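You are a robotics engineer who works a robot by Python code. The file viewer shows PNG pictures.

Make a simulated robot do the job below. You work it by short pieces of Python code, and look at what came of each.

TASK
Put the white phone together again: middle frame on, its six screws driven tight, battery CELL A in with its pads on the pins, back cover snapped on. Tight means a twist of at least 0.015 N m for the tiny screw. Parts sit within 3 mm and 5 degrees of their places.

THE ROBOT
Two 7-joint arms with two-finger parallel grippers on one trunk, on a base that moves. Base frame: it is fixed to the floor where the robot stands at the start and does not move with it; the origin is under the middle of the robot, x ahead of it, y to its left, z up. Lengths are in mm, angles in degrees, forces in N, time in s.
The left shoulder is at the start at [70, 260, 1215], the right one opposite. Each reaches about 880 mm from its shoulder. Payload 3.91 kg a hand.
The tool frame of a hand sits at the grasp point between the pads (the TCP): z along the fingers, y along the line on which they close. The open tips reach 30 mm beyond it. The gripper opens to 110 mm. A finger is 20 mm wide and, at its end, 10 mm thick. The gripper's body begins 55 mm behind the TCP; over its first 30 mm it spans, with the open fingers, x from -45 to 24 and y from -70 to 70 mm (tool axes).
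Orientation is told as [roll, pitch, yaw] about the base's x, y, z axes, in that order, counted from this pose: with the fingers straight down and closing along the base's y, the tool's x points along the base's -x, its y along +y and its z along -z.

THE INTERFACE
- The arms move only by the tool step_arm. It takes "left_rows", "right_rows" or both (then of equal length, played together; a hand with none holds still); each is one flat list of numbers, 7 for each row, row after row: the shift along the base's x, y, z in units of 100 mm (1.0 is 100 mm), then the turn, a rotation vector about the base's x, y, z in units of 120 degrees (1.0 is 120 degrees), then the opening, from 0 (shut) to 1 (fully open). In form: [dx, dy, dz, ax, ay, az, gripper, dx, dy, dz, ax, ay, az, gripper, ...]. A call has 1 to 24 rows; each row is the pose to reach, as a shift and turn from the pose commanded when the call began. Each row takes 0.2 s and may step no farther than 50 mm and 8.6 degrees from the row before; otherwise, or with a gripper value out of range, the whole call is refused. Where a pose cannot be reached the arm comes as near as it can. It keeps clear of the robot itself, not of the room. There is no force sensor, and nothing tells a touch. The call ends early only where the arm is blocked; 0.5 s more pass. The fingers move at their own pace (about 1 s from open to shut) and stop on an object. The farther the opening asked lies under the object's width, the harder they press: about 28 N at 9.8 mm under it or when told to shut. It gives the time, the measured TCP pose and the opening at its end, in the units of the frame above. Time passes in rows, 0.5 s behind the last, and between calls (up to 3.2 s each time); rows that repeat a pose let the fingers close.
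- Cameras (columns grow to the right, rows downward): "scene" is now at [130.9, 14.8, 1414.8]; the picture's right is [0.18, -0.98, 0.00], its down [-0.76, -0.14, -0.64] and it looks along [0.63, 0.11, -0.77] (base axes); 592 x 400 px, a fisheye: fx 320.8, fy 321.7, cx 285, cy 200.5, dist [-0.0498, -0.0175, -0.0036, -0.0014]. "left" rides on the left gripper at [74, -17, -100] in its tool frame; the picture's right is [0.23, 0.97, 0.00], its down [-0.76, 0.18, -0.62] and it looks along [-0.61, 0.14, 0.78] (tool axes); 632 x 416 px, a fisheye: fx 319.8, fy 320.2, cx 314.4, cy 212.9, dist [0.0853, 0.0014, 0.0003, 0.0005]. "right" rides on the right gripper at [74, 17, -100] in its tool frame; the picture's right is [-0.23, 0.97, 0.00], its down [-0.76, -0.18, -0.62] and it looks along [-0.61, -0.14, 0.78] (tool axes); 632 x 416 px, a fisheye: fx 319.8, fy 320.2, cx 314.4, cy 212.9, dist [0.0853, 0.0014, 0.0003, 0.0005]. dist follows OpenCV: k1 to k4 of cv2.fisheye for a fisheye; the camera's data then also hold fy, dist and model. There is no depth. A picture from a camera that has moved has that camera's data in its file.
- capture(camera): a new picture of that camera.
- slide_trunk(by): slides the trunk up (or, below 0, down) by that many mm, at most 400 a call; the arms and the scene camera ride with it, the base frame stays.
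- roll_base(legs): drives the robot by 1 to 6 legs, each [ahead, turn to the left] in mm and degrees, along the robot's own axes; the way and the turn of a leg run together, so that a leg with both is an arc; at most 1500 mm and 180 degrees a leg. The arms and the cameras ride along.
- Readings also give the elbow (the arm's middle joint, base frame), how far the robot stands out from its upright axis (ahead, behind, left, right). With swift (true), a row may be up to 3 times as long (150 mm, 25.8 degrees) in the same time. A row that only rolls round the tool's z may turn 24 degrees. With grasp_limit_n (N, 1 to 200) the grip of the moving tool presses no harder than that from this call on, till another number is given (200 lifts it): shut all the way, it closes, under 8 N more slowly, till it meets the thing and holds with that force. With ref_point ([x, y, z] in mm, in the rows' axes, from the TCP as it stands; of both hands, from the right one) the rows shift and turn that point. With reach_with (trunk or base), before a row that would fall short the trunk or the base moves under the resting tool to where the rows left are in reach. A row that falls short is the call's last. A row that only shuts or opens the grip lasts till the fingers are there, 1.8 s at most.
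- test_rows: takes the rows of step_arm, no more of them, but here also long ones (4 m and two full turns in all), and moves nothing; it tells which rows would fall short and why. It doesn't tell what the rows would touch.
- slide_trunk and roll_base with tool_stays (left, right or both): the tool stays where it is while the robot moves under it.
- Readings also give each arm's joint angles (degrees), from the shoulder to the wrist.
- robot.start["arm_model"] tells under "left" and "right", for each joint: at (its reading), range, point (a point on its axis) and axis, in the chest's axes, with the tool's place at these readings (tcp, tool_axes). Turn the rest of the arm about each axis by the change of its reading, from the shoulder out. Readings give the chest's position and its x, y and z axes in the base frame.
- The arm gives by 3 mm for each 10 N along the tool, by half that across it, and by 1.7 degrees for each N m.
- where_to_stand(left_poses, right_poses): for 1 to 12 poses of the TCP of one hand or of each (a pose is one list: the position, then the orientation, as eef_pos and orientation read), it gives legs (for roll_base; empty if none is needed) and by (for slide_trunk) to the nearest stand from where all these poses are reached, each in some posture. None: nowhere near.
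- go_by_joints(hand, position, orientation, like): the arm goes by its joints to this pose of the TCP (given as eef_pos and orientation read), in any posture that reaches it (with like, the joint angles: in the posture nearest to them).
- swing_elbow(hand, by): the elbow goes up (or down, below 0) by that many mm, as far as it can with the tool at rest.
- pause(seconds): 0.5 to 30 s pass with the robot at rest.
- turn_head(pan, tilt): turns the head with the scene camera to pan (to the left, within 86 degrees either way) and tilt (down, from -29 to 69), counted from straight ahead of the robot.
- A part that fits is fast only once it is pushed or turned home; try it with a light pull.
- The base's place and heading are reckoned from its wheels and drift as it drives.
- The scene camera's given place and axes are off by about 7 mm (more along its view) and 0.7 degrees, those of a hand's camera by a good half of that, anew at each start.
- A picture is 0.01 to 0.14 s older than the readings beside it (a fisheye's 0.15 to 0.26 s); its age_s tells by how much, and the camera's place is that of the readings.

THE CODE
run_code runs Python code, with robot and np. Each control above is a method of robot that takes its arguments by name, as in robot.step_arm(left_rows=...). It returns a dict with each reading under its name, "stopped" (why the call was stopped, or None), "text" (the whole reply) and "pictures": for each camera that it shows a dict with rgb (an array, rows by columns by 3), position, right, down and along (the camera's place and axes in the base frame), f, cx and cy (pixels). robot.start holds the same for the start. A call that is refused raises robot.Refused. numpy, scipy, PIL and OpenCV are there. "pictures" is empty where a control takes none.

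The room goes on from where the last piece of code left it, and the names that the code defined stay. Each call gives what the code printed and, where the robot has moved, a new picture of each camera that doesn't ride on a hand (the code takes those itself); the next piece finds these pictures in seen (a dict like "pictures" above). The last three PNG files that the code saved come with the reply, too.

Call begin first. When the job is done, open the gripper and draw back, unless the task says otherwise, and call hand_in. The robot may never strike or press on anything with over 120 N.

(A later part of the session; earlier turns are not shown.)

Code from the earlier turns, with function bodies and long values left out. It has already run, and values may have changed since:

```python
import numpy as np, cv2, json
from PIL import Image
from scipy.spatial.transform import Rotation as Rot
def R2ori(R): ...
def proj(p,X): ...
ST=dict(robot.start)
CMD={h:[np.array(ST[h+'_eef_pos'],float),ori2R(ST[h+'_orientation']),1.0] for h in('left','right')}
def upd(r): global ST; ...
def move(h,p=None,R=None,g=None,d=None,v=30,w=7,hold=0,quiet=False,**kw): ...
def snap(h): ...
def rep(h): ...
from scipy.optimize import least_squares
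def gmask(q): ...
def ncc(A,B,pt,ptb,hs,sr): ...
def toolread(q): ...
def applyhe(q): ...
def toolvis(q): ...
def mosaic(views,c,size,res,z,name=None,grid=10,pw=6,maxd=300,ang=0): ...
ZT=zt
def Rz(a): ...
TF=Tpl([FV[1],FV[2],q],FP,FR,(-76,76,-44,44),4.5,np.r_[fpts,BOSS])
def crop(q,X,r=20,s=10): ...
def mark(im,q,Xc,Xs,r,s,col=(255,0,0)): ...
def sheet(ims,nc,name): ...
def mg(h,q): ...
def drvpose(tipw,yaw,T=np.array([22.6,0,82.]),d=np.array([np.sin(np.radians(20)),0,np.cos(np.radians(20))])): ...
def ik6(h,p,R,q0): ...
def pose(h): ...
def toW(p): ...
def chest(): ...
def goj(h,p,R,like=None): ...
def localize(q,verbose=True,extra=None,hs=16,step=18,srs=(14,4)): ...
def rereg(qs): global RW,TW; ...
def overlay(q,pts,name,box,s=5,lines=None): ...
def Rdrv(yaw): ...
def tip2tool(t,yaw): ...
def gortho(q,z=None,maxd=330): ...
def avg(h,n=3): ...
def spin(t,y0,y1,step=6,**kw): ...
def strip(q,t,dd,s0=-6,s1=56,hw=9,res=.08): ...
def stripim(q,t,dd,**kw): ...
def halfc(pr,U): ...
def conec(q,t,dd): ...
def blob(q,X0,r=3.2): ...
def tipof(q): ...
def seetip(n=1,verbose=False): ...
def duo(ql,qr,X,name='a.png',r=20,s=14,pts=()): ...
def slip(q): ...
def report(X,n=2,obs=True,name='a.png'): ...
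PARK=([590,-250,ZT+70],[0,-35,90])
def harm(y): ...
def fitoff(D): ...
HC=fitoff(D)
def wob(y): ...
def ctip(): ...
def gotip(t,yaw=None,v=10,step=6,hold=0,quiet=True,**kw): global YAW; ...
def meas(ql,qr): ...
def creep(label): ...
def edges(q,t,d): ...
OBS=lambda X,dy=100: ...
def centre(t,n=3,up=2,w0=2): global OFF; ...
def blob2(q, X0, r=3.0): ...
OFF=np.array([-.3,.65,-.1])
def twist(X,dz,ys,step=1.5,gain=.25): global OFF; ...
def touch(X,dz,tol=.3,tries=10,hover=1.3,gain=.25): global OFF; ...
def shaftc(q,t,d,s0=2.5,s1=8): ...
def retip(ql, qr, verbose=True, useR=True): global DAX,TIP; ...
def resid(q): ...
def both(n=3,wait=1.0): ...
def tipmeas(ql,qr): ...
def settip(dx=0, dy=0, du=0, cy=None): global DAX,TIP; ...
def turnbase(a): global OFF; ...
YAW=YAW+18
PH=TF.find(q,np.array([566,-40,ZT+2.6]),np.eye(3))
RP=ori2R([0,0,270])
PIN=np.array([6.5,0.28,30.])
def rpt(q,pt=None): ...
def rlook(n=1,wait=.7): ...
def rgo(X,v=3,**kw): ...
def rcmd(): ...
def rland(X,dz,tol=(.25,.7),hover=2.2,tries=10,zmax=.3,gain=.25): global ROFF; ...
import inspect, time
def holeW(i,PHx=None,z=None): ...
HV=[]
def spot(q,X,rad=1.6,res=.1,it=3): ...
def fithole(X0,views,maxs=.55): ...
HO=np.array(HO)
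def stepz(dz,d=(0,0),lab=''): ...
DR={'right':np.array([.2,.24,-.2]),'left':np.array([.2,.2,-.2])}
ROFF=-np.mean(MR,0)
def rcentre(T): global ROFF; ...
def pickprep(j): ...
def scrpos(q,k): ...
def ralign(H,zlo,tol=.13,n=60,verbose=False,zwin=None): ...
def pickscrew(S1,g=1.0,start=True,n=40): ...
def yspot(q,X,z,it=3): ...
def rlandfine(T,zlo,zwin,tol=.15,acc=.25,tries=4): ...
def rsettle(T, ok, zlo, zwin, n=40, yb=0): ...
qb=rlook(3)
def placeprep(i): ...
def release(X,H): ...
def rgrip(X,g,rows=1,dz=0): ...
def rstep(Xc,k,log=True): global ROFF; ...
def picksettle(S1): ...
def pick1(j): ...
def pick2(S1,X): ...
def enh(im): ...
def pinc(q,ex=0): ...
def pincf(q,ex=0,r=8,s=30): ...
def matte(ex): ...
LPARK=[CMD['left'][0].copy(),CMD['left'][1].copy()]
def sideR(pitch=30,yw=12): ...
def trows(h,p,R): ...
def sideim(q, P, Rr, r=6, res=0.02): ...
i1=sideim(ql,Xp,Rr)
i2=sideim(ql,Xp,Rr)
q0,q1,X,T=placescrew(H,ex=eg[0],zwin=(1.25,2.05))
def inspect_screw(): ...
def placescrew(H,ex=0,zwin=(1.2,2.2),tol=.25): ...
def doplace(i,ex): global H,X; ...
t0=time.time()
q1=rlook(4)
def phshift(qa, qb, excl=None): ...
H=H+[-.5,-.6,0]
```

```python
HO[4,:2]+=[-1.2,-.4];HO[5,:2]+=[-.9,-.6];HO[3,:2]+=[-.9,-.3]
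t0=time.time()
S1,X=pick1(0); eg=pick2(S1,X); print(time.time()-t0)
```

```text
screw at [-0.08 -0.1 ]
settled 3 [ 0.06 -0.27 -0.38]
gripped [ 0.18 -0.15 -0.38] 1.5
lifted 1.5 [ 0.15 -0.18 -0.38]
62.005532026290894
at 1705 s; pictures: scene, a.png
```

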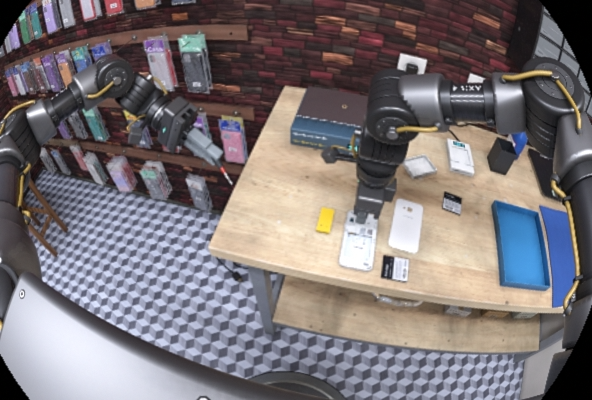

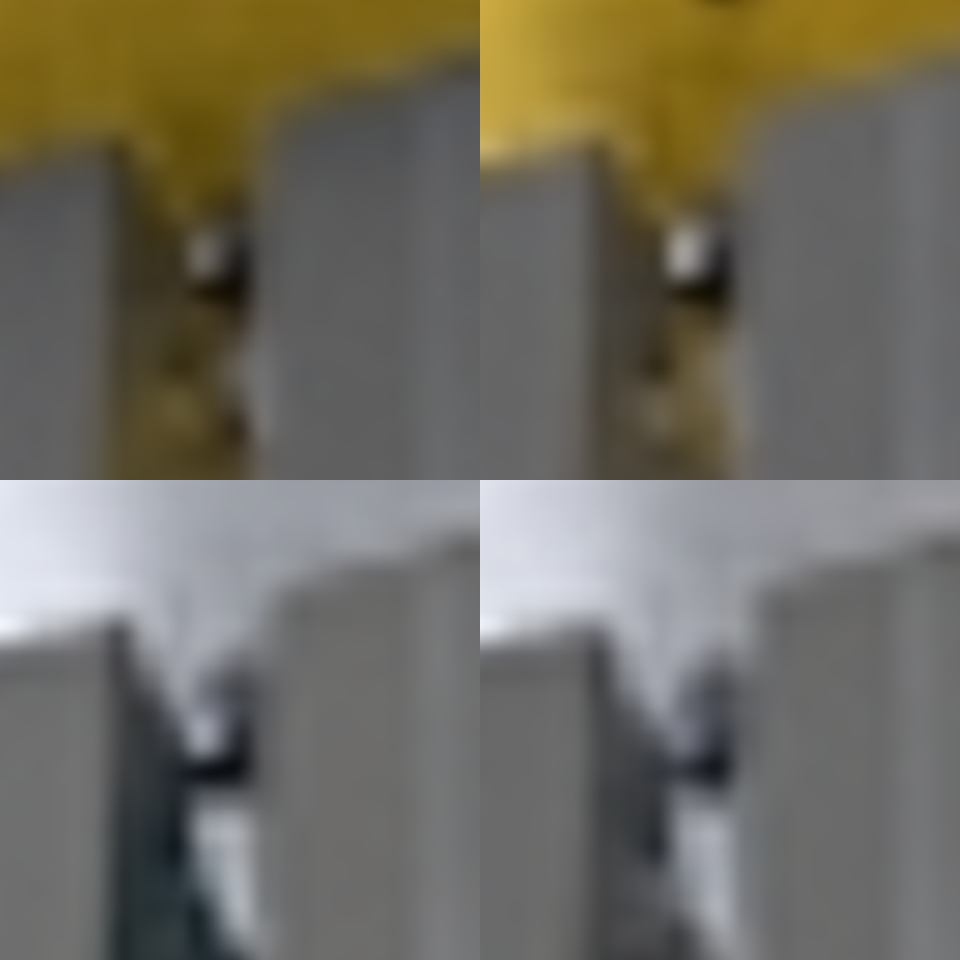

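```python
LEFT=[2,4];t0=time.time();print(doplace(3,0.05),time.time()-t0)
```

```text
hole [0.21 0.29] 233 111
hole [0.17 0.24] 196 100
aligned after 9 [-0.15 -0.12  4.08] D [ 0.16  0.2  -0.17]
landed [-0.6  -0.32  1.77] 1.5
False 91.92410969734192
at 1728 s; pictures: scene, a.png
```

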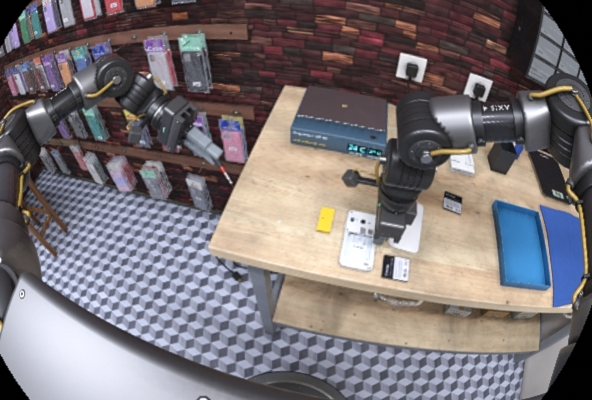

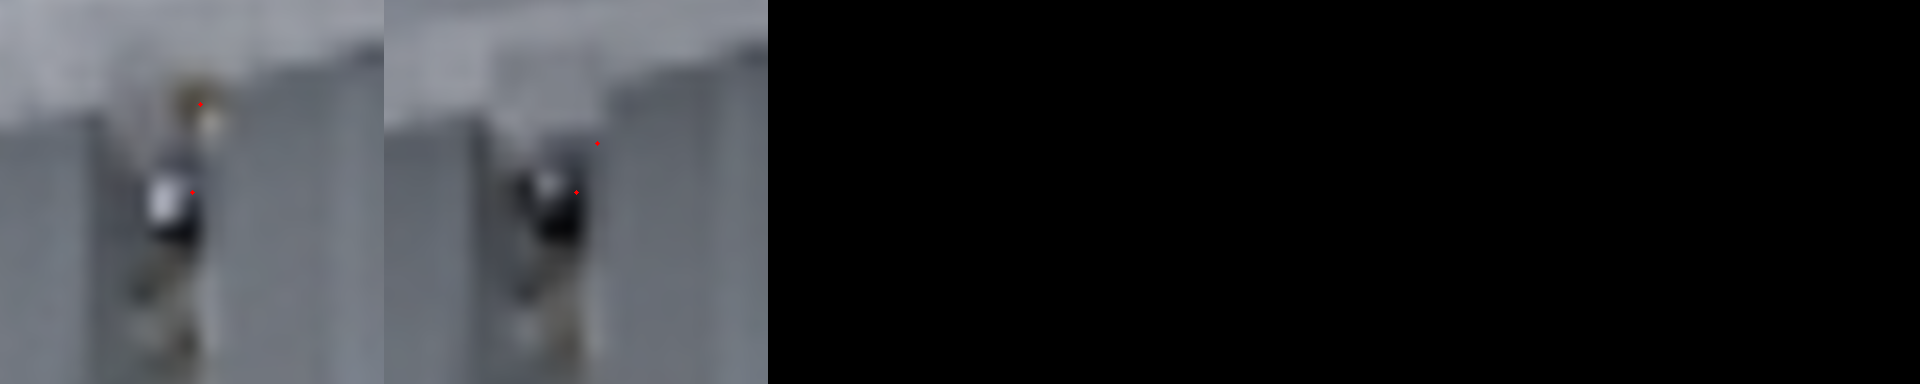

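```python
def phshift(qa,qb,at,verbose=True,hs=16):
    res=.2;c=np.array([565.,-41]);sz=(132,66);z=ZT+7.2
    def o(q):
        H_=int(sz[0]/res);W_=int(sz[1]/res);ii,jj=np.mgrid[0:H_,0:W_]
        P=np.c_[c[0]-(ii.ravel()-H_/2)*res,c[1]-(jj.ravel()-W_/2)*res,np.full(H_*W_,z)];uv=proj(q,P).astype(np.float32);mx,my=uv[:,0].reshape(H_,W_),uv[:,1].reshape(H_,W_)
        im=cv2.remap(q['rgb'].astype(np.float32).mean(2),mx,my,cv2.INTER_CUBIC);mk=cv2.remap(gmask(q),mx,my,cv2.INTER_NEAREST,borderValue=0)
        return im-cv2.GaussianBlur(im,(0,0),8),cv2.erode(mk,np.ones((2*hs+9,2*hs+9),np.uint8),borderValue=0),P.reshape(H_,W_,3)
    a,ma,P=o(qa);b,mb,_=o(qb);A=[];B=[]
    pts=cv2.goodFeaturesToTrack(cv2.GaussianBlur(a,(0,0),1.5),60,.02,20,mask=ma&mb,blockSize=9)
    for p in pts[:,0]:
        m=ncc(a,b,p.astype(int),p.astype(int),hs,12)
        if m and m[1]>.8: A.append(P[int(p[1]),int(p[0]),:2]);B.append(A[-1]-(np.array(m[0])-p)[::-1]*res)
    A=np.array(A);B=np.array(B);at=np.array(at)[:2]
    f=lambda x:((A-at)@Rz(x[2])[:2,:2].T+at+x[:2]-B).ravel()
    so=least_squares(f,np.zeros(3),loss='cauchy',f_scale=.08)
    if verbose: print('phone shift',so.x.round(2),'n',len(A),'med',np.median(np.abs(so.fun)).round(3))
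    return so.x
def doplace(i,ex):
    global H,X,q0,q1,T
    move('right',[HO[i,0]-12,HO[i,1]-52,ZT+90],RP,v=45,quiet=True)
    H,vs=placeprep(i);HO[i,:2]=H[:2]
    q0,q1,X,T=placescrew(H,ex=ex);e=X-T;s=phshift(q0,q1,H)
    ims=[mark(crop(x,rpt(x),12,16),x,rpt(x),np.array([H,rpt(x)]),12,16) for x in (q0,q1)]
    ok=np.hypot(*(e[:2]-s[:2]))<.45 and e[2]<2.3
    if ok: H[:2]+=s[:2];ims+=release(X,H)
    sheet(ims,5,'a.png');return ok
move('right',d=[0,0,0],quiet=True) if False else None
q1=rlook(3)
for i in (0,1,2):
    X0=np.r_[HO[i,:2],ZT+9];uv=proj(q1,X0)[0]
print(TF.find(q1,*PH))
print(phshift(qb if False else HV[2],q1,H), HO[3])
```

```text
obj n 24 med 0.32 P [563.85 -41.16 883.03] ang [0.   0.   0.07]
(array([563.847, -41.16 , 883.03 ]), array([[ 1.   , -0.001,  0.   ],
       [ 0.001,  1.   ,  0.   ],
       [ 0.   ,  0.   ,  1.   ]]))
phone shift [-1.72 -0.37  0.25] n 28 med 0.056
[-1.715 -0.365  0.254] [567.997 -70.419 887.559]
at 1729 s; pictures: scene
```

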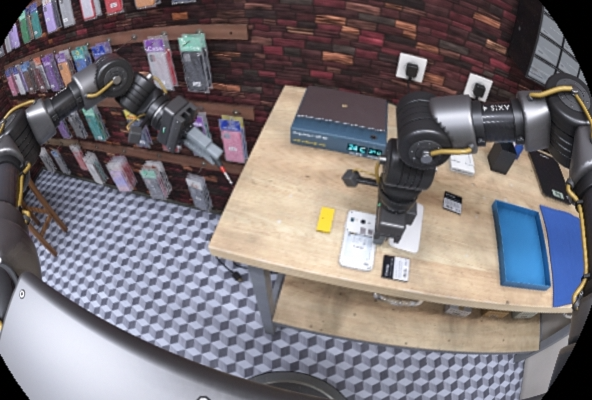

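```python
HO0=np.array([[626.36,-14.28],[622.08,-68.03],[579.4,-10.53],[569.02,-70.38],[507.26,-13.41],[510.09,-67.31]])
def updHO(q,ref=None):
    at=HO0.mean(0);s=phshift(HV[2] if ref is None else ref,q,at);HO[:,:2]=(HO0-at)@Rz(s[2])[:2,:2].T+at+s[:2];return s
H=np.r_[567.3,-70.75,ZT+7.2]
ims=release(X,H);sheet(ims,3,'b.png')
move('right',[572,-90,ZT+55],RP,quiet=True);updHO(rlook(3));print(HO)
S1,X=pick1(2);eg=pick2(S1,X)
```

```text
released [-0.43 -0.07  1.54] 6.9
phone shift [-1.96 -0.15  0.24] n 32 med 0.042
[[624.29  -14.192 887.731]
 [620.235 -67.959 887.547]
 [577.314 -10.639 887.406]
 [567.185 -70.532 887.559]
 [505.187 -13.821 887.523]
 [508.243 -67.709 887.851]]
screw at [-0.08 -0.04]
settled 21 [ 0.06  0.01 -0.36]
gripped [ 0.2   0.11 -0.37] 1.5
lifted 1.5 [-0.11 -0.2  -0.37]
at 1772 s; pictures: scene, b.png, a.png
```

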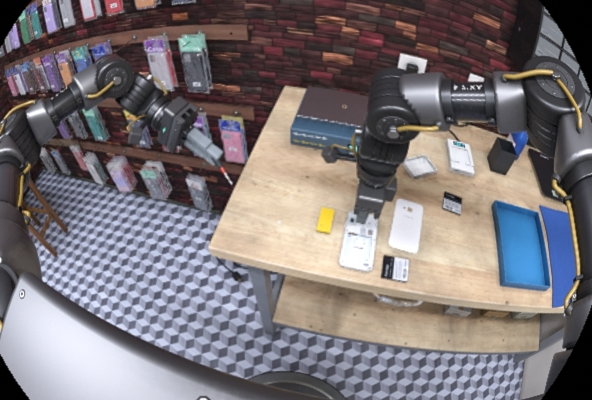

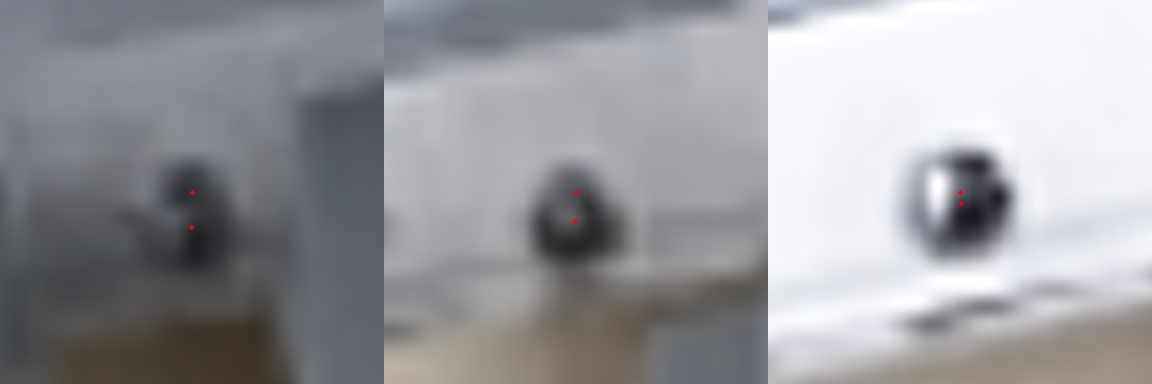

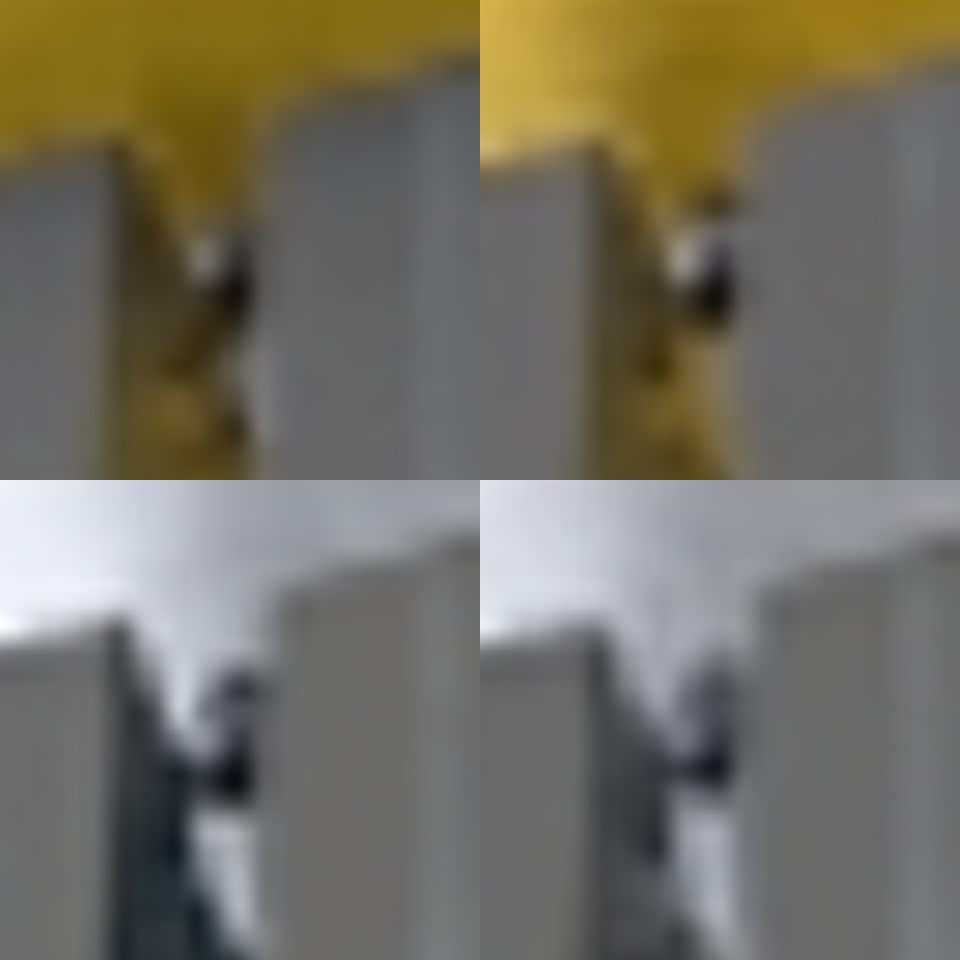

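```python
LEFT=[4]
def placeprep(i):
    vs=[]
    for dy in (-52,-25):
        move('right',[max(HO[i,0]-12,510),HO[i,1]+dy,ZT+52],RP,v=25,quiet=True);vs.append(rlook(3))
    Xs=[]
    for q in vs:
        s=spot(q,np.r_[HO[i,:2],ZT+7.2]);print('hole',np.round(s[0][:2]-HO[i,:2],2),int(s[1]),q['ninl']);Xs.append(s[0])
    H=np.mean(Xs,0);return H,vs
t0=time.time();print(doplace(4,-0.3),time.time()-t0,q1['ninl'])
```

```text
hole [0.08 0.05] 246 45
hole [ 0.17 -0.03] 177 79
aligned after 5 [-0.06 -0.2   3.53] D [ 0.17  0.2  -0.18]
landed [0.33 0.03 2.31] 1.5
landed2 [0.45 0.21 1.98] 1.5
phone shift [ 0.21  0.3  -0.18] n 48 med 0.048
released [0.41 0.39 1.77] 6.6
True 89.41248869895935 68
at 1795 s; pictures: scene, a.png
```

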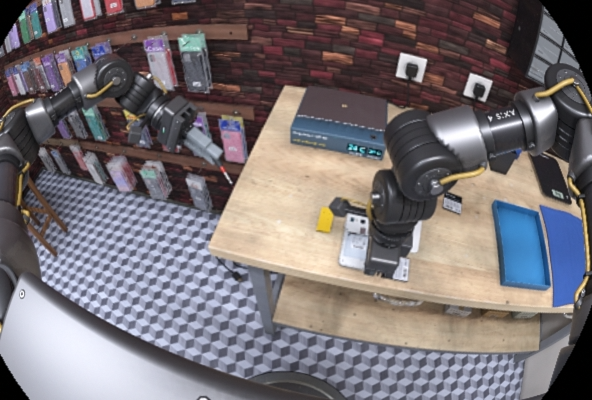

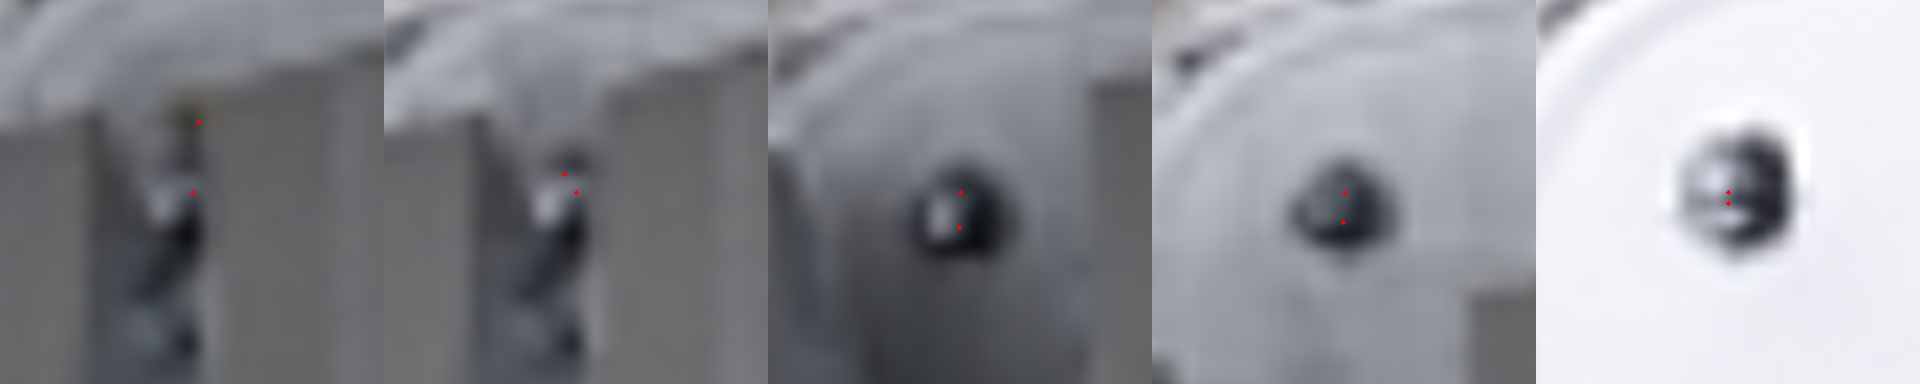

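```python
move('right',[572,-90,ZT+55],RP,quiet=True);updHO(rlook(3));print(HO[:,:2])
S1,X=pick1(4);eg=pick2(S1,X)
```

```text
phone shift [-1.82  0.01  0.1 ] n 32 med 0.038
[[624.494 -14.164]
 [620.31  -67.921]
 [577.528 -10.498]
 [567.255 -70.366]
 [505.393 -13.506]
 [508.319 -67.401]]
screw at [-0.28 -0.19]
settled 5 [-0.02 -0.04 -0.33]
gripped [ 0.14  0.13 -0.35] 1.7
at 1812 s; pictures: scene, a.png
```

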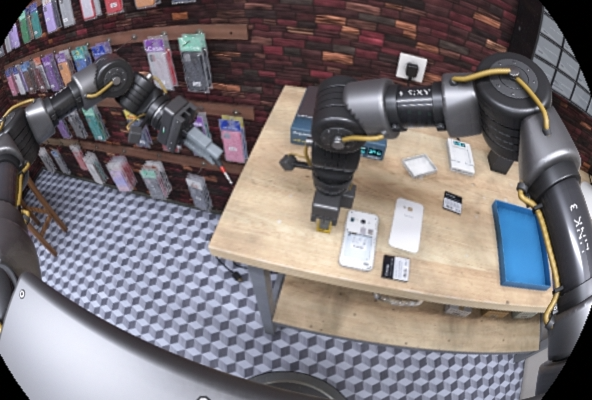

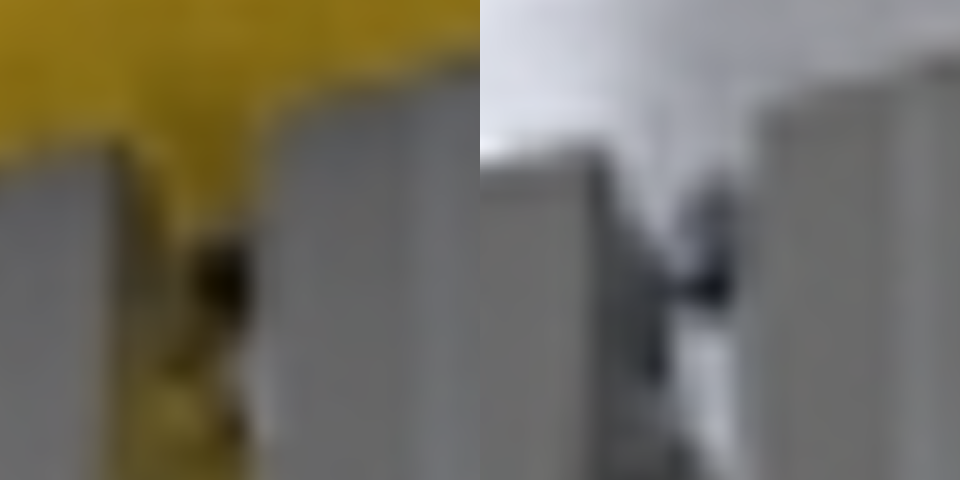

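```python
X=rpt(rlook());rgrip(X,6.5/110);X=rpt(rlook());print(np.round(X-S1,2))
X=picksettle(S1);eg=pick2(S1,X)
```

```text
[ 0.28  0.32 -0.35]
settled 5 [-0.06  0.21 -0.34]
gripped [ 0.17  0.41 -0.02] 1.6
lifted 1.6 [-0.41 -0.17 -0.02]
at 1826 s; pictures: scene, a.png
```

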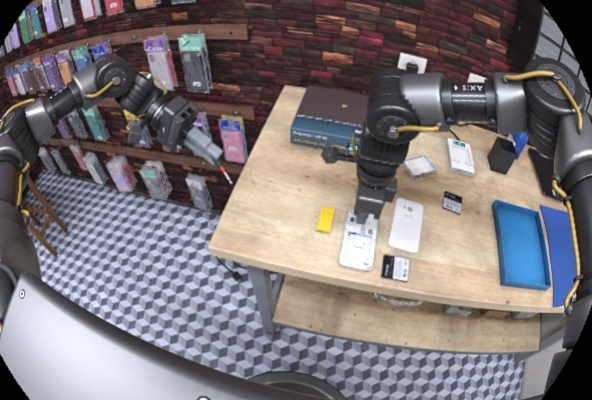

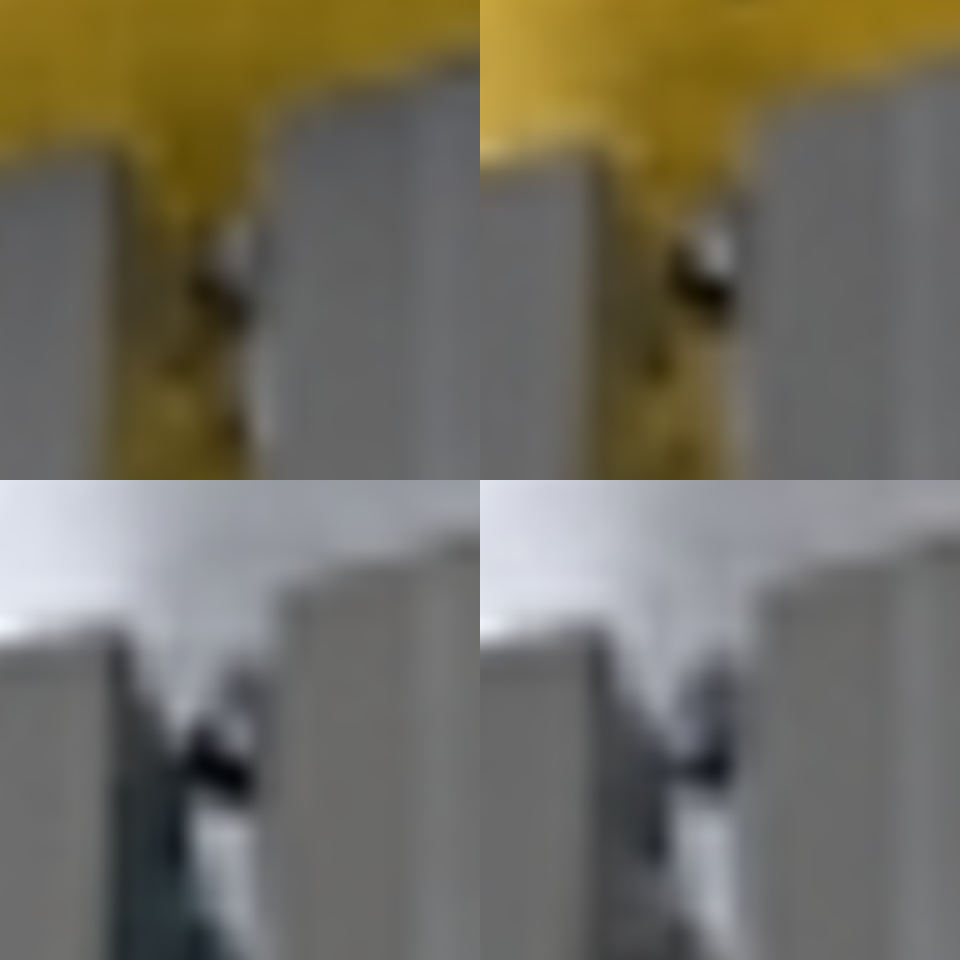

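```python
ims=inspect_screw();sheet([i1,i2]+ims,2,'a.png');print(ST['right_width'])
```

```text
1.6
at 1839 s; pictures: scene, a.png
```

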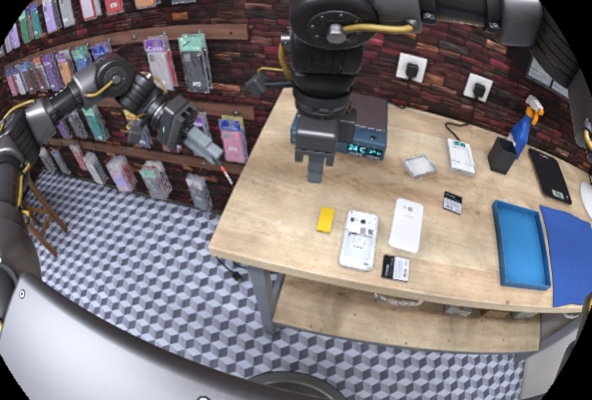

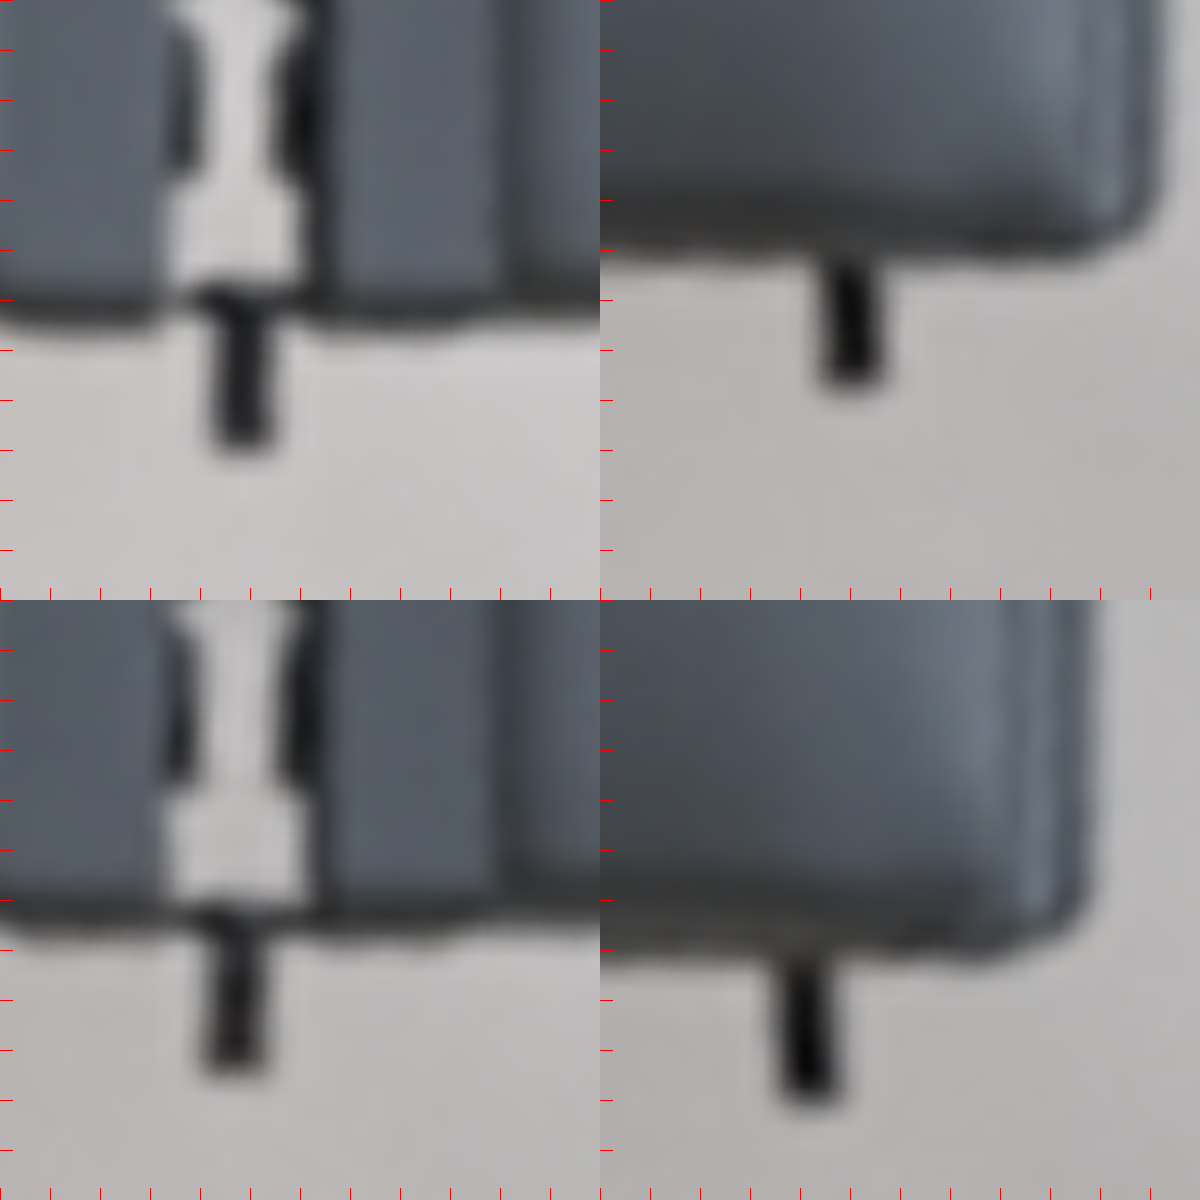

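```python
LEFT=[]
i=5;move('right',[515,-110,ZT+90],RP,v=45,quiet=True)
H,vs=placeprep(i);HO[i,:2]=H[:2]
q0,q1,X,T=placescrew(H+[0,0,.35],ex=-.37);e=X-T;s=phshift(q0,q1,H);print(q1['ninl'])
ims=[mark(crop(x,rpt(x),12,16),x,rpt(x),np.array([H,rpt(x)]),12,16) for x in (q0,q1)]
ok=np.hypot(*(e[:2]-s[:2]))<.45 and e[2]<2.3
if ok: H[:2]+=s[:2];ims+=release(X,H)
sheet(ims,5,'a.png');print(ok)
```

```text
hole [-0.04 -0.03] 271 65
hole [-0.23 -0.15] 191 33
aligned after 9 [0.16 0.01 3.2 ] D [ 0.18  0.19 -0.16]
landed [0.25 0.08 2.15] 1.6
phone shift [ 0.05 -0.16  0.07] n 49 med 0.02
31
released [0.55 0.72 3.23] 6.8
True
at 1865 s; pictures: scene, a.png
```

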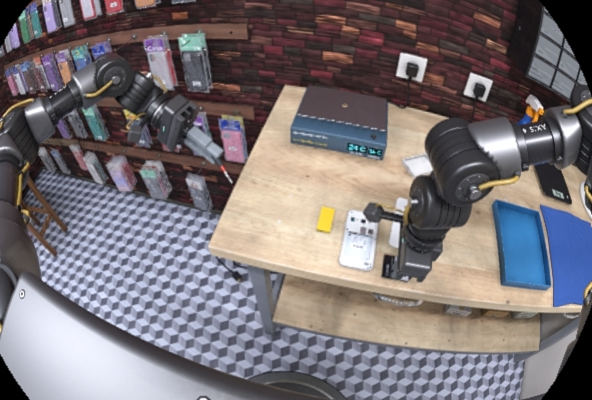

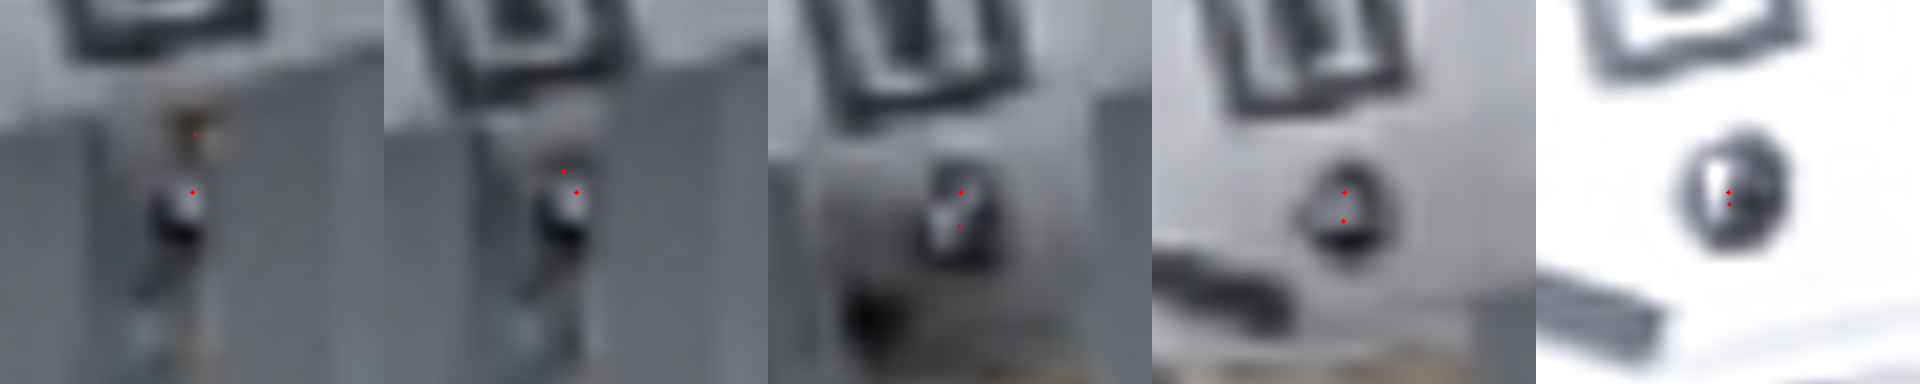

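```python
print(HC,OFF,YAW)
move('right',[572,-90,ZT+55],RP,quiet=True);QTOP=rlook(4);updHO(QTOP)
move('right',[575,-130,ZT+130],RP,quiet=True)
move('right',R=[0,0,180],w=8,quiet=True);move('right',R=[0,0,90],w=8)
move('right',[575,-110,ZT+50],[0,-35,90]);q=rlook(4);print(q['ninl'],q['position'])
Image.fromarray(cv2.resize(q['rgb'],None,fx=2,fy=2,interpolation=cv2.INTER_CUBIC)).save('b.png')
sheet([mark(crop(q,np.r_[h[:2],ZT+8],12,20),q,np.r_[h[:2],ZT+8],np.array([np.r_[h[:2],ZT+7.2+k] for k in (0,1,2,3)]),12,20) for h in HO],3,'a.png')
```

```text
[[-0.05   1.427  0.272]
 [-0.431  0.601  0.136]
 [-0.331 -0.411 -0.218]
 [-0.102  0.068  0.093]
 [ 0.215  0.097 -0.083]] [ 0.265  1.996 -0.1  ] 268
phone shift [-1.75 -0.01  0.11] n 31 med 0.035
right t 1873.6 pos [ 573.5 -129.2 1012.4] ori [ 0.1 -0.2 89.8] w 6.8 err [-1.5   0.75  1.94] [ 0.2   0.1  -0.21] J [109.5, 17.1, -111.4, 107.3, -69.6, 13.4, 89.0]
right t 1875.1 pos [ 573.8 -110.4  931.4] ori [  0.4 -35.2  89.8] w 6.8 err [-1.15 -0.44  0.94] [0.2  0.33 0.02] J [89.3, 36.5, -106.9, 108.4, -40.7, 6.2, 71.0]
77 [ 556.084 -222.394  967.119]
at 1876 s; pictures: scene, b.png, a.png
```

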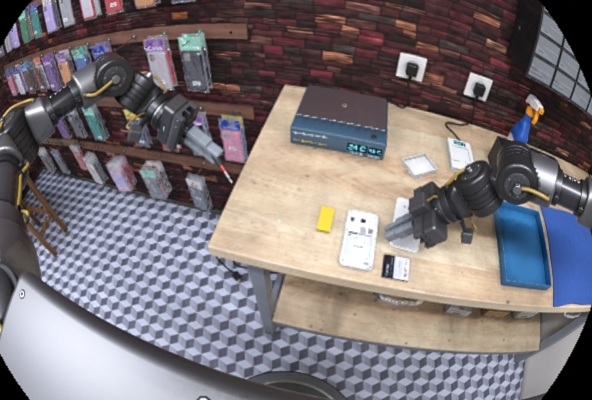

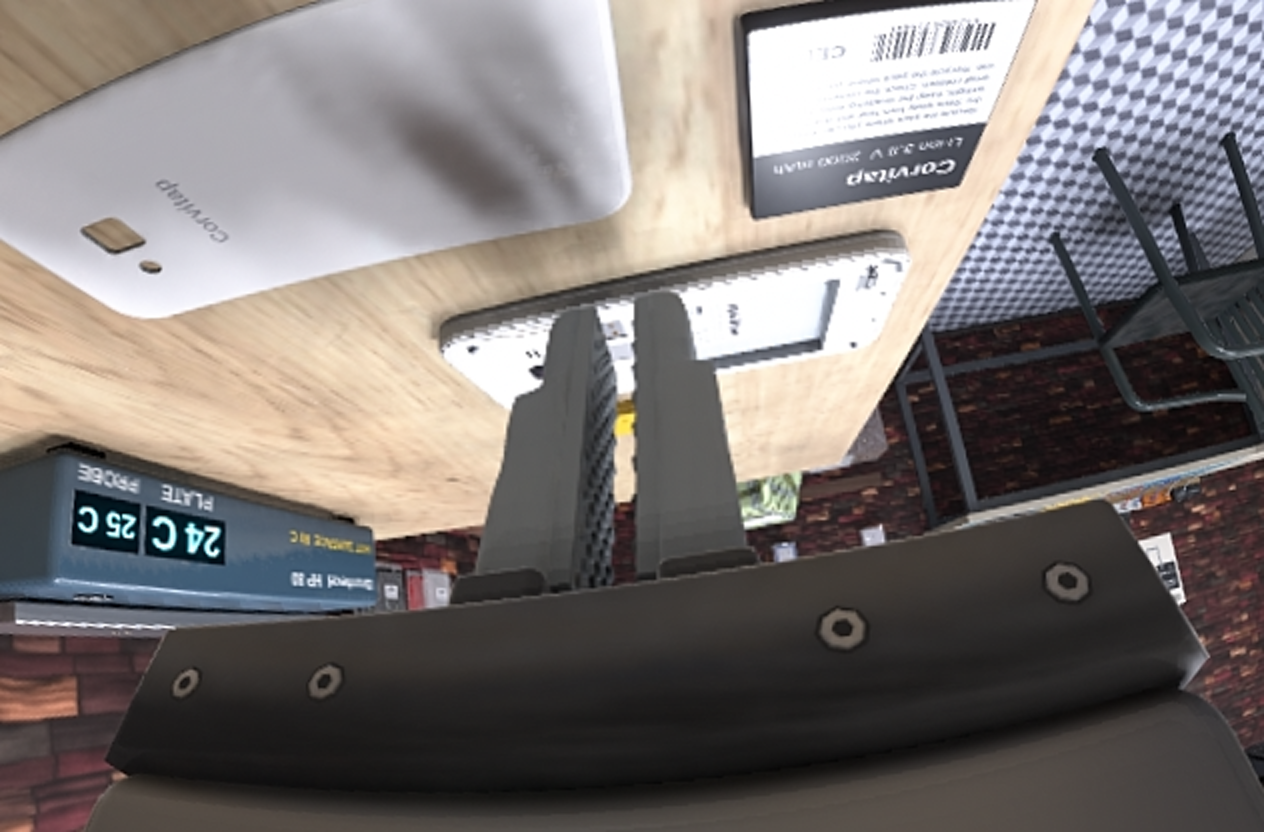

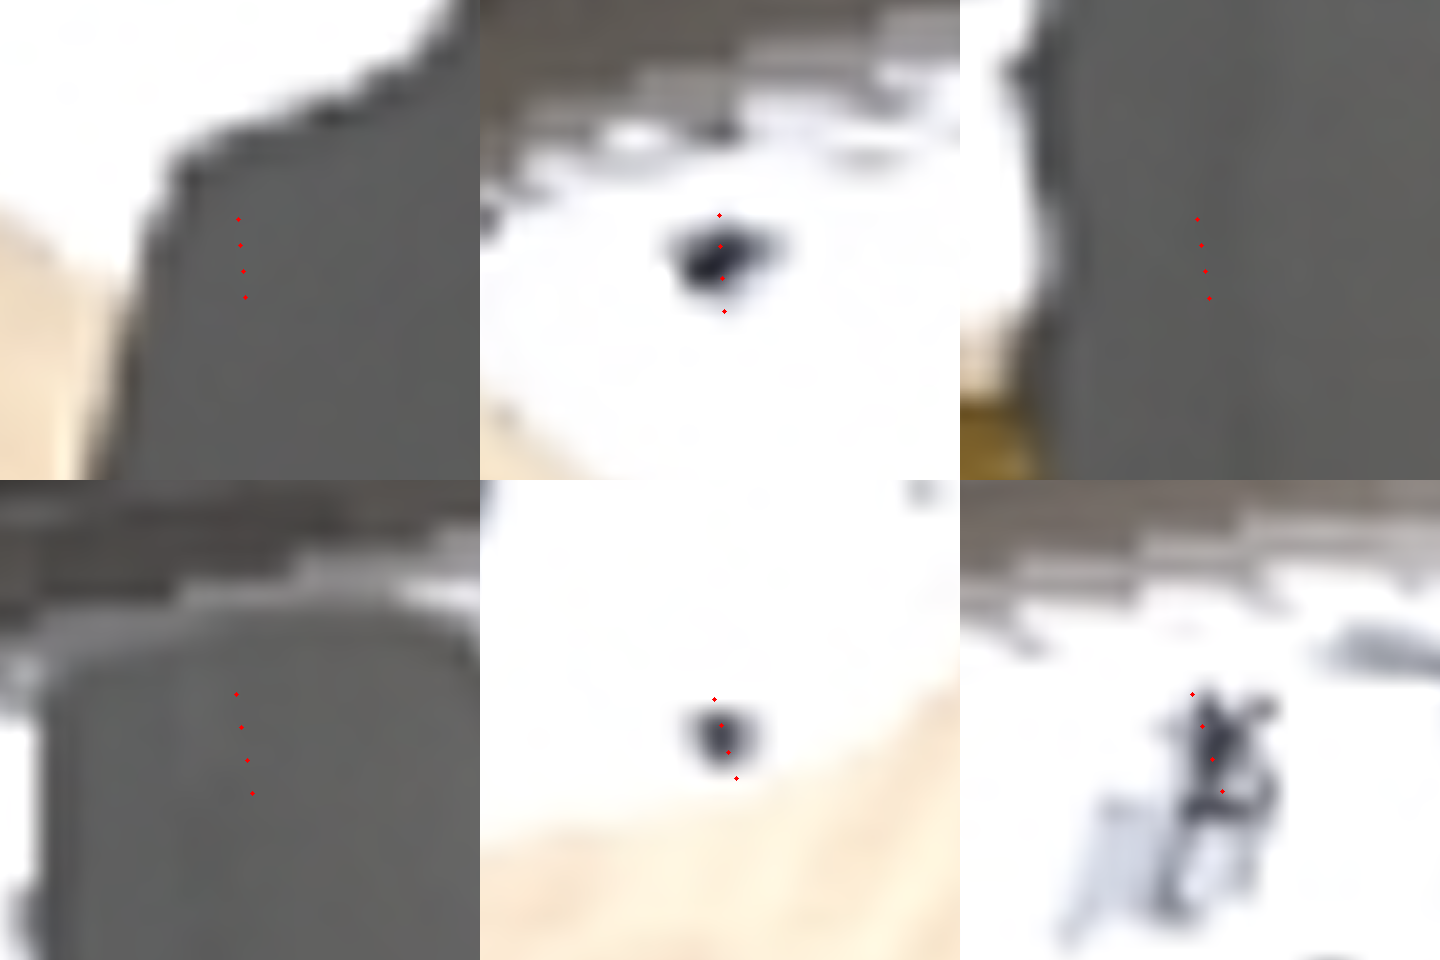

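```python
move('right',[600,-180,ZT+140],[0,-35,90],quiet=True)
move('left',LPARK[0],LPARK[1],v=35,w=5)
turnbase(-18);YAW=268-18
Rt=Rdrv(YAW);print(R2ori(CMD['left'][1]),R2ori(Rt))
move('left',CMD['left'][0],Rt,quiet=True)
move('right',*PARK)
gotip([600,60,ZT+80],180,v=25,step=4);rep('left')
ql,qr=both(2)
print(toolvis(ql)[0]-toolread(ql)[0],toolvis(qr)[0]-toolread(qr)[0],ql['ninl'],qr['ninl'])
for q in (ql,qr): print(Rot.from_matrix(toolvis(q)[1]@toolread(q)[1].T).as_rotvec(degrees=True))
```

```text
left t 1881.4 pos [ 514.1  356.6 1054.2] ori [  0.4 -23.4 -91.8] w 11.1 err [ 0.38  1.58 -0.1 ] [-0.3   0.1  -0.04] J [105.5, 68.5, -97.6, 118.1, -74.7, 22.9, 52.7]
heading -17.9 [  81.9    0.7 1241.8]
[   0.4    -23.2   -109.111] [   0.769  -22.799 -110.155]
right t 1887.0 pos [ 590.3 -249.5  951.1] ori [  0.3 -34.8  89.7] w 6.8 err [0.26 0.5  0.64] [-0.2   0.25 -0.14] J [92.6, 23.2, -110.2, 82.8, -45.3, 29.5, 50.0]
left t 1891.1 pos [ 607.9   59.  1044.1] ori [  0.6 -23.1 179.6] w 11.1 err [ 0.45 -1.3   0.47] [ 0.16  0.3  -0.32] J [111.7, 27.8, -118.0, 96.8, -72.3, 39.8, -6.1]
[-0.432  0.959 -1.301] [ 0.169  0.333 -0.367] 211 125
[-0.028 -0.023  0.022]
[-0.037 -0.018  0.058]
at 1892 s; pictures: scene
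```

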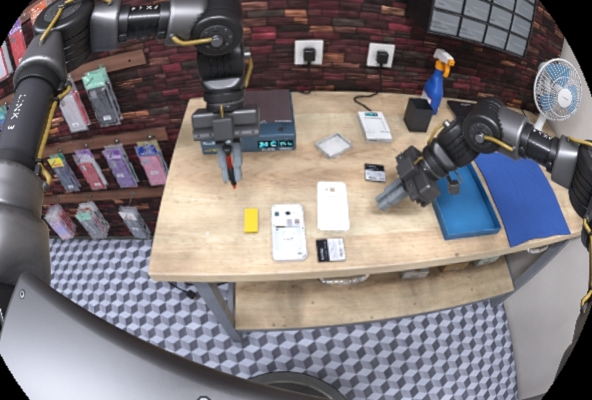

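```python
X=np.r_[HO[0,:2],ZT+20]
gotip(X+OFF,180,v=20)
move('right',*OBS(X,100),g=1.0)
Ms=[]
for i in range(4):
    gotip(X+OFF+[0,0,1.5*(i%2)]);ql,qr=both(2);Ms.append(tipmeas(ql,qr));print(np.round(Ms[-1],2),np.round(tipof(ql)[0]-X,2),np.round(np.degrees(tipof(ql)[1][:2]),2))
print(np.mean(Ms,0).round(2))
t=tipof(ql)[0];duo(ql,qr,t,'a.png')
Image.fromarray(cv2.resize(qr['rgb'],None,fx=2,fy=2,interpolation=cv2.INTER_CUBIC)).save('b.png')
```

```text
right t 1895.1 pos [ 636.2 -111.6  931.1] ori [  0.3 -34.7  89.9] w 109.8 err [-0.32  2.55  0.64] [-0.3   0.25  0.06] J [88.3, 3.7, -108.5, 68.0, -43.9, 27.6, 55.7]
[-0.14 37.41 -0.12 -0.12 33.85 -0.04] [ 0.07  1.9  -0.78] [-0.16  0.1 ]
[-0.08 37.58 -0.05 -0.12 33.86 -0.57] [0.55 1.92 0.5 ] [-0.17  0.15]
[-0.12 37.44 -0.01 -0.12 33.85  0.06] [ 0.79  1.9  -0.75] [-0.15  0.15]
[-0.13 37.45 -0.07 -0.12 33.86 -0.52] [1.07 1.87 0.06] [-0.15  0.12]
[-0.12 37.47 -0.06 -0.12 33.86 -0.27]
at 1901 s; pictures: scene, a.png, b.png
```

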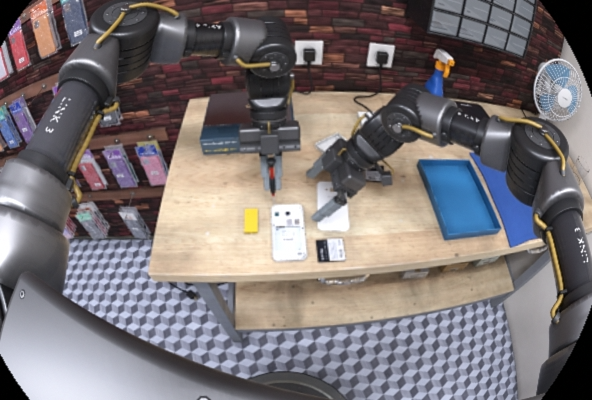

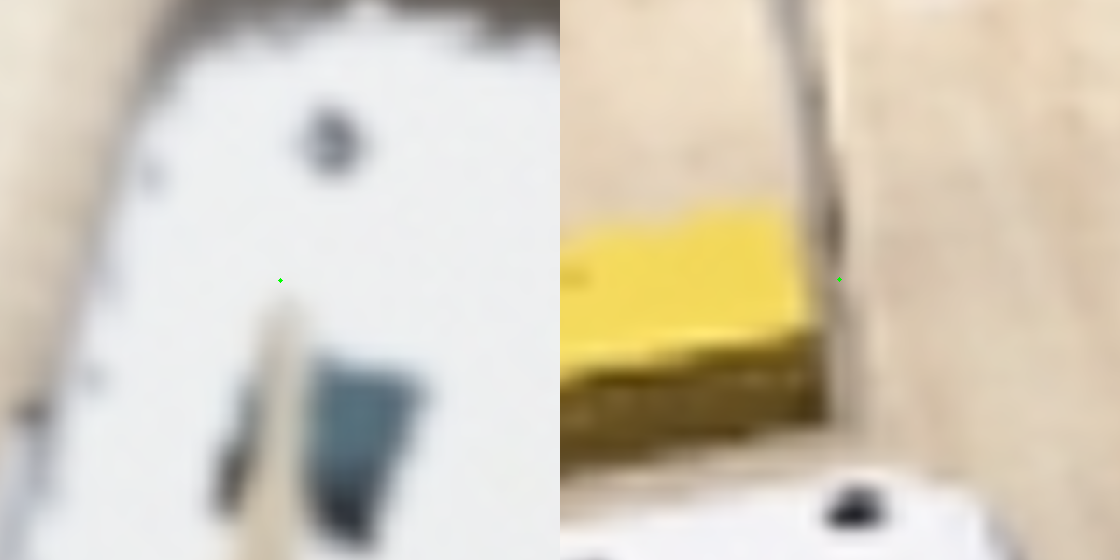

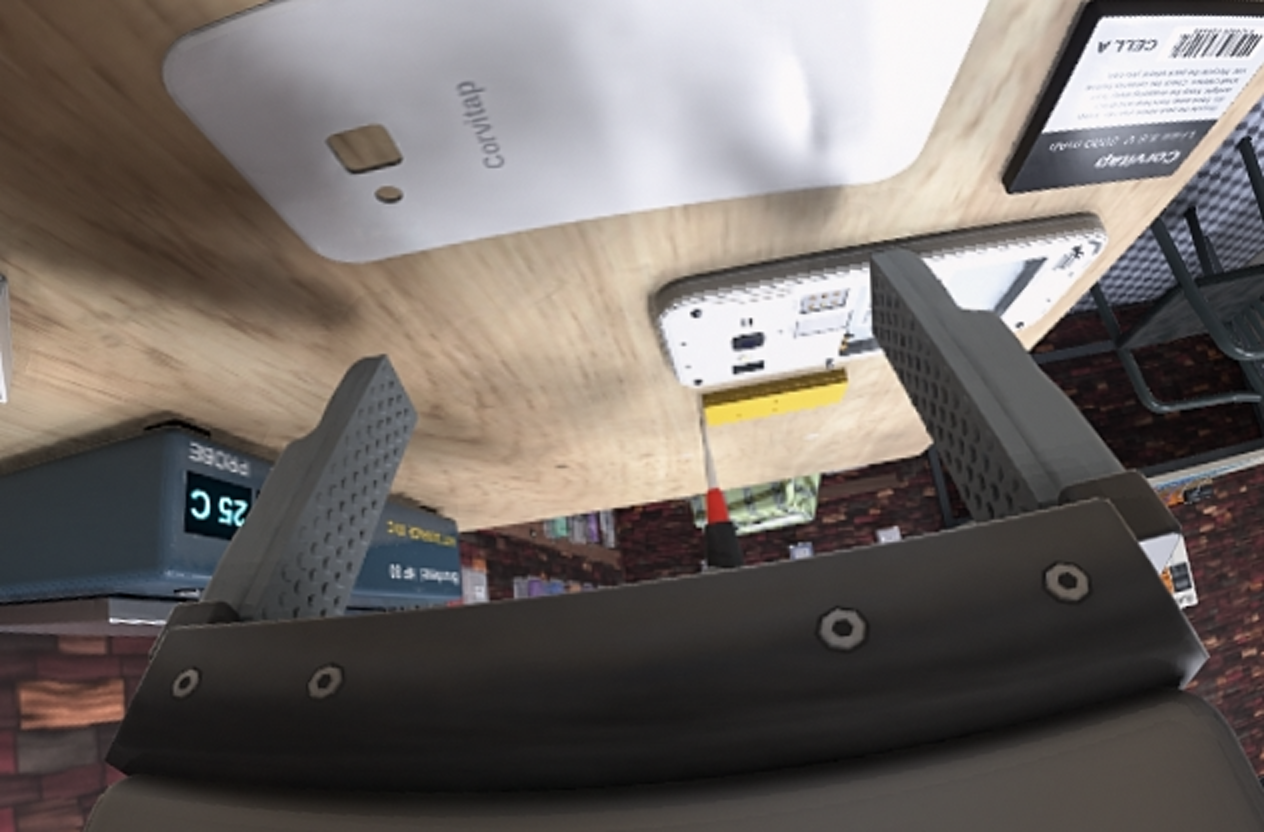

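```python
settip(-.26,.12,-.33);OFF=OFF+[-.6,-1.9,.7]
X0=np.r_[HO[0,:2],ZT+9.2]
gotip(X0+[0,0,8]+OFF,310,step=5);rep('left')
def ltip(wait=.6):
    upd(robot.pause(seconds=wait));q=applyhe(snap('left'));localize(q,False);return q,tipof(q)[0]
q,X=ltip();print(np.round(X-X0,2),q['ninl']);OFF=OFF+(X0+[0,0,8]-X)
for i,d in enumerate([(0,0,-2),(0,0,1),(1,0,-1),(-1,0,1),(0,1,-1),(0,-1,1),(0,0,-1),(0,0,1)]):
    T=X+np.array(d)+[.2,0,-.2];gotip(T+OFF);q,X2=ltip();print(d,np.round(X2-X,2),np.round(X2-T,2),np.round(np.degrees(tipof(q)[1][:2]),2));OFF=OFF+.25*(T-X2);X=X2
```

```text
left t 1907.3 pos [619.4  -7.8 981. ] ori [  0.7 -22.6 -50.3] w 11.1 err [ 0.57  0.78 -0.49] [-0.   -0.06 -0.16] J [92.5, 32.7, -98.4, 118.7, -69.4, -19.9, 141.0]
[ 0.17 -0.77  8.4 ] 202
(0, 0, -2) [ 0.31  0.01 -2.32] [ 0.11  0.01 -0.12] [ 0.17 -0.24]
(0, 0, 1) [0.02 0.01 0.05] [-0.18  0.01 -0.75] [ 0.16 -0.23]
(1, 0, -1) [ 0.45  0.11 -0.53] [-0.75  0.11  0.67] [ 0.16 -0.24]
(-1, 0, 1) [-1.36  0.28  1.38] [-0.56  0.28  0.58] [ 0.18 -0.25]
(0, 1, -1) [ 0.21  0.99 -1.31] [ 0.01 -0.01 -0.11] [ 0.17 -0.23]
(0, -1, 1) [ 0.32 -0.9   0.77] [ 0.12  0.1  -0.03] [ 0.18 -0.24]
(0, 0, -1) [ 0.11 -0.14 -1.26] [-0.09 -0.14 -0.06] [ 0.16 -0.22]
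(0, 0, 1) [0.37 0.09 0.76] [ 0.17  0.09 -0.04] [ 0.18 -0.24]
at 1917 s; pictures: scene
```

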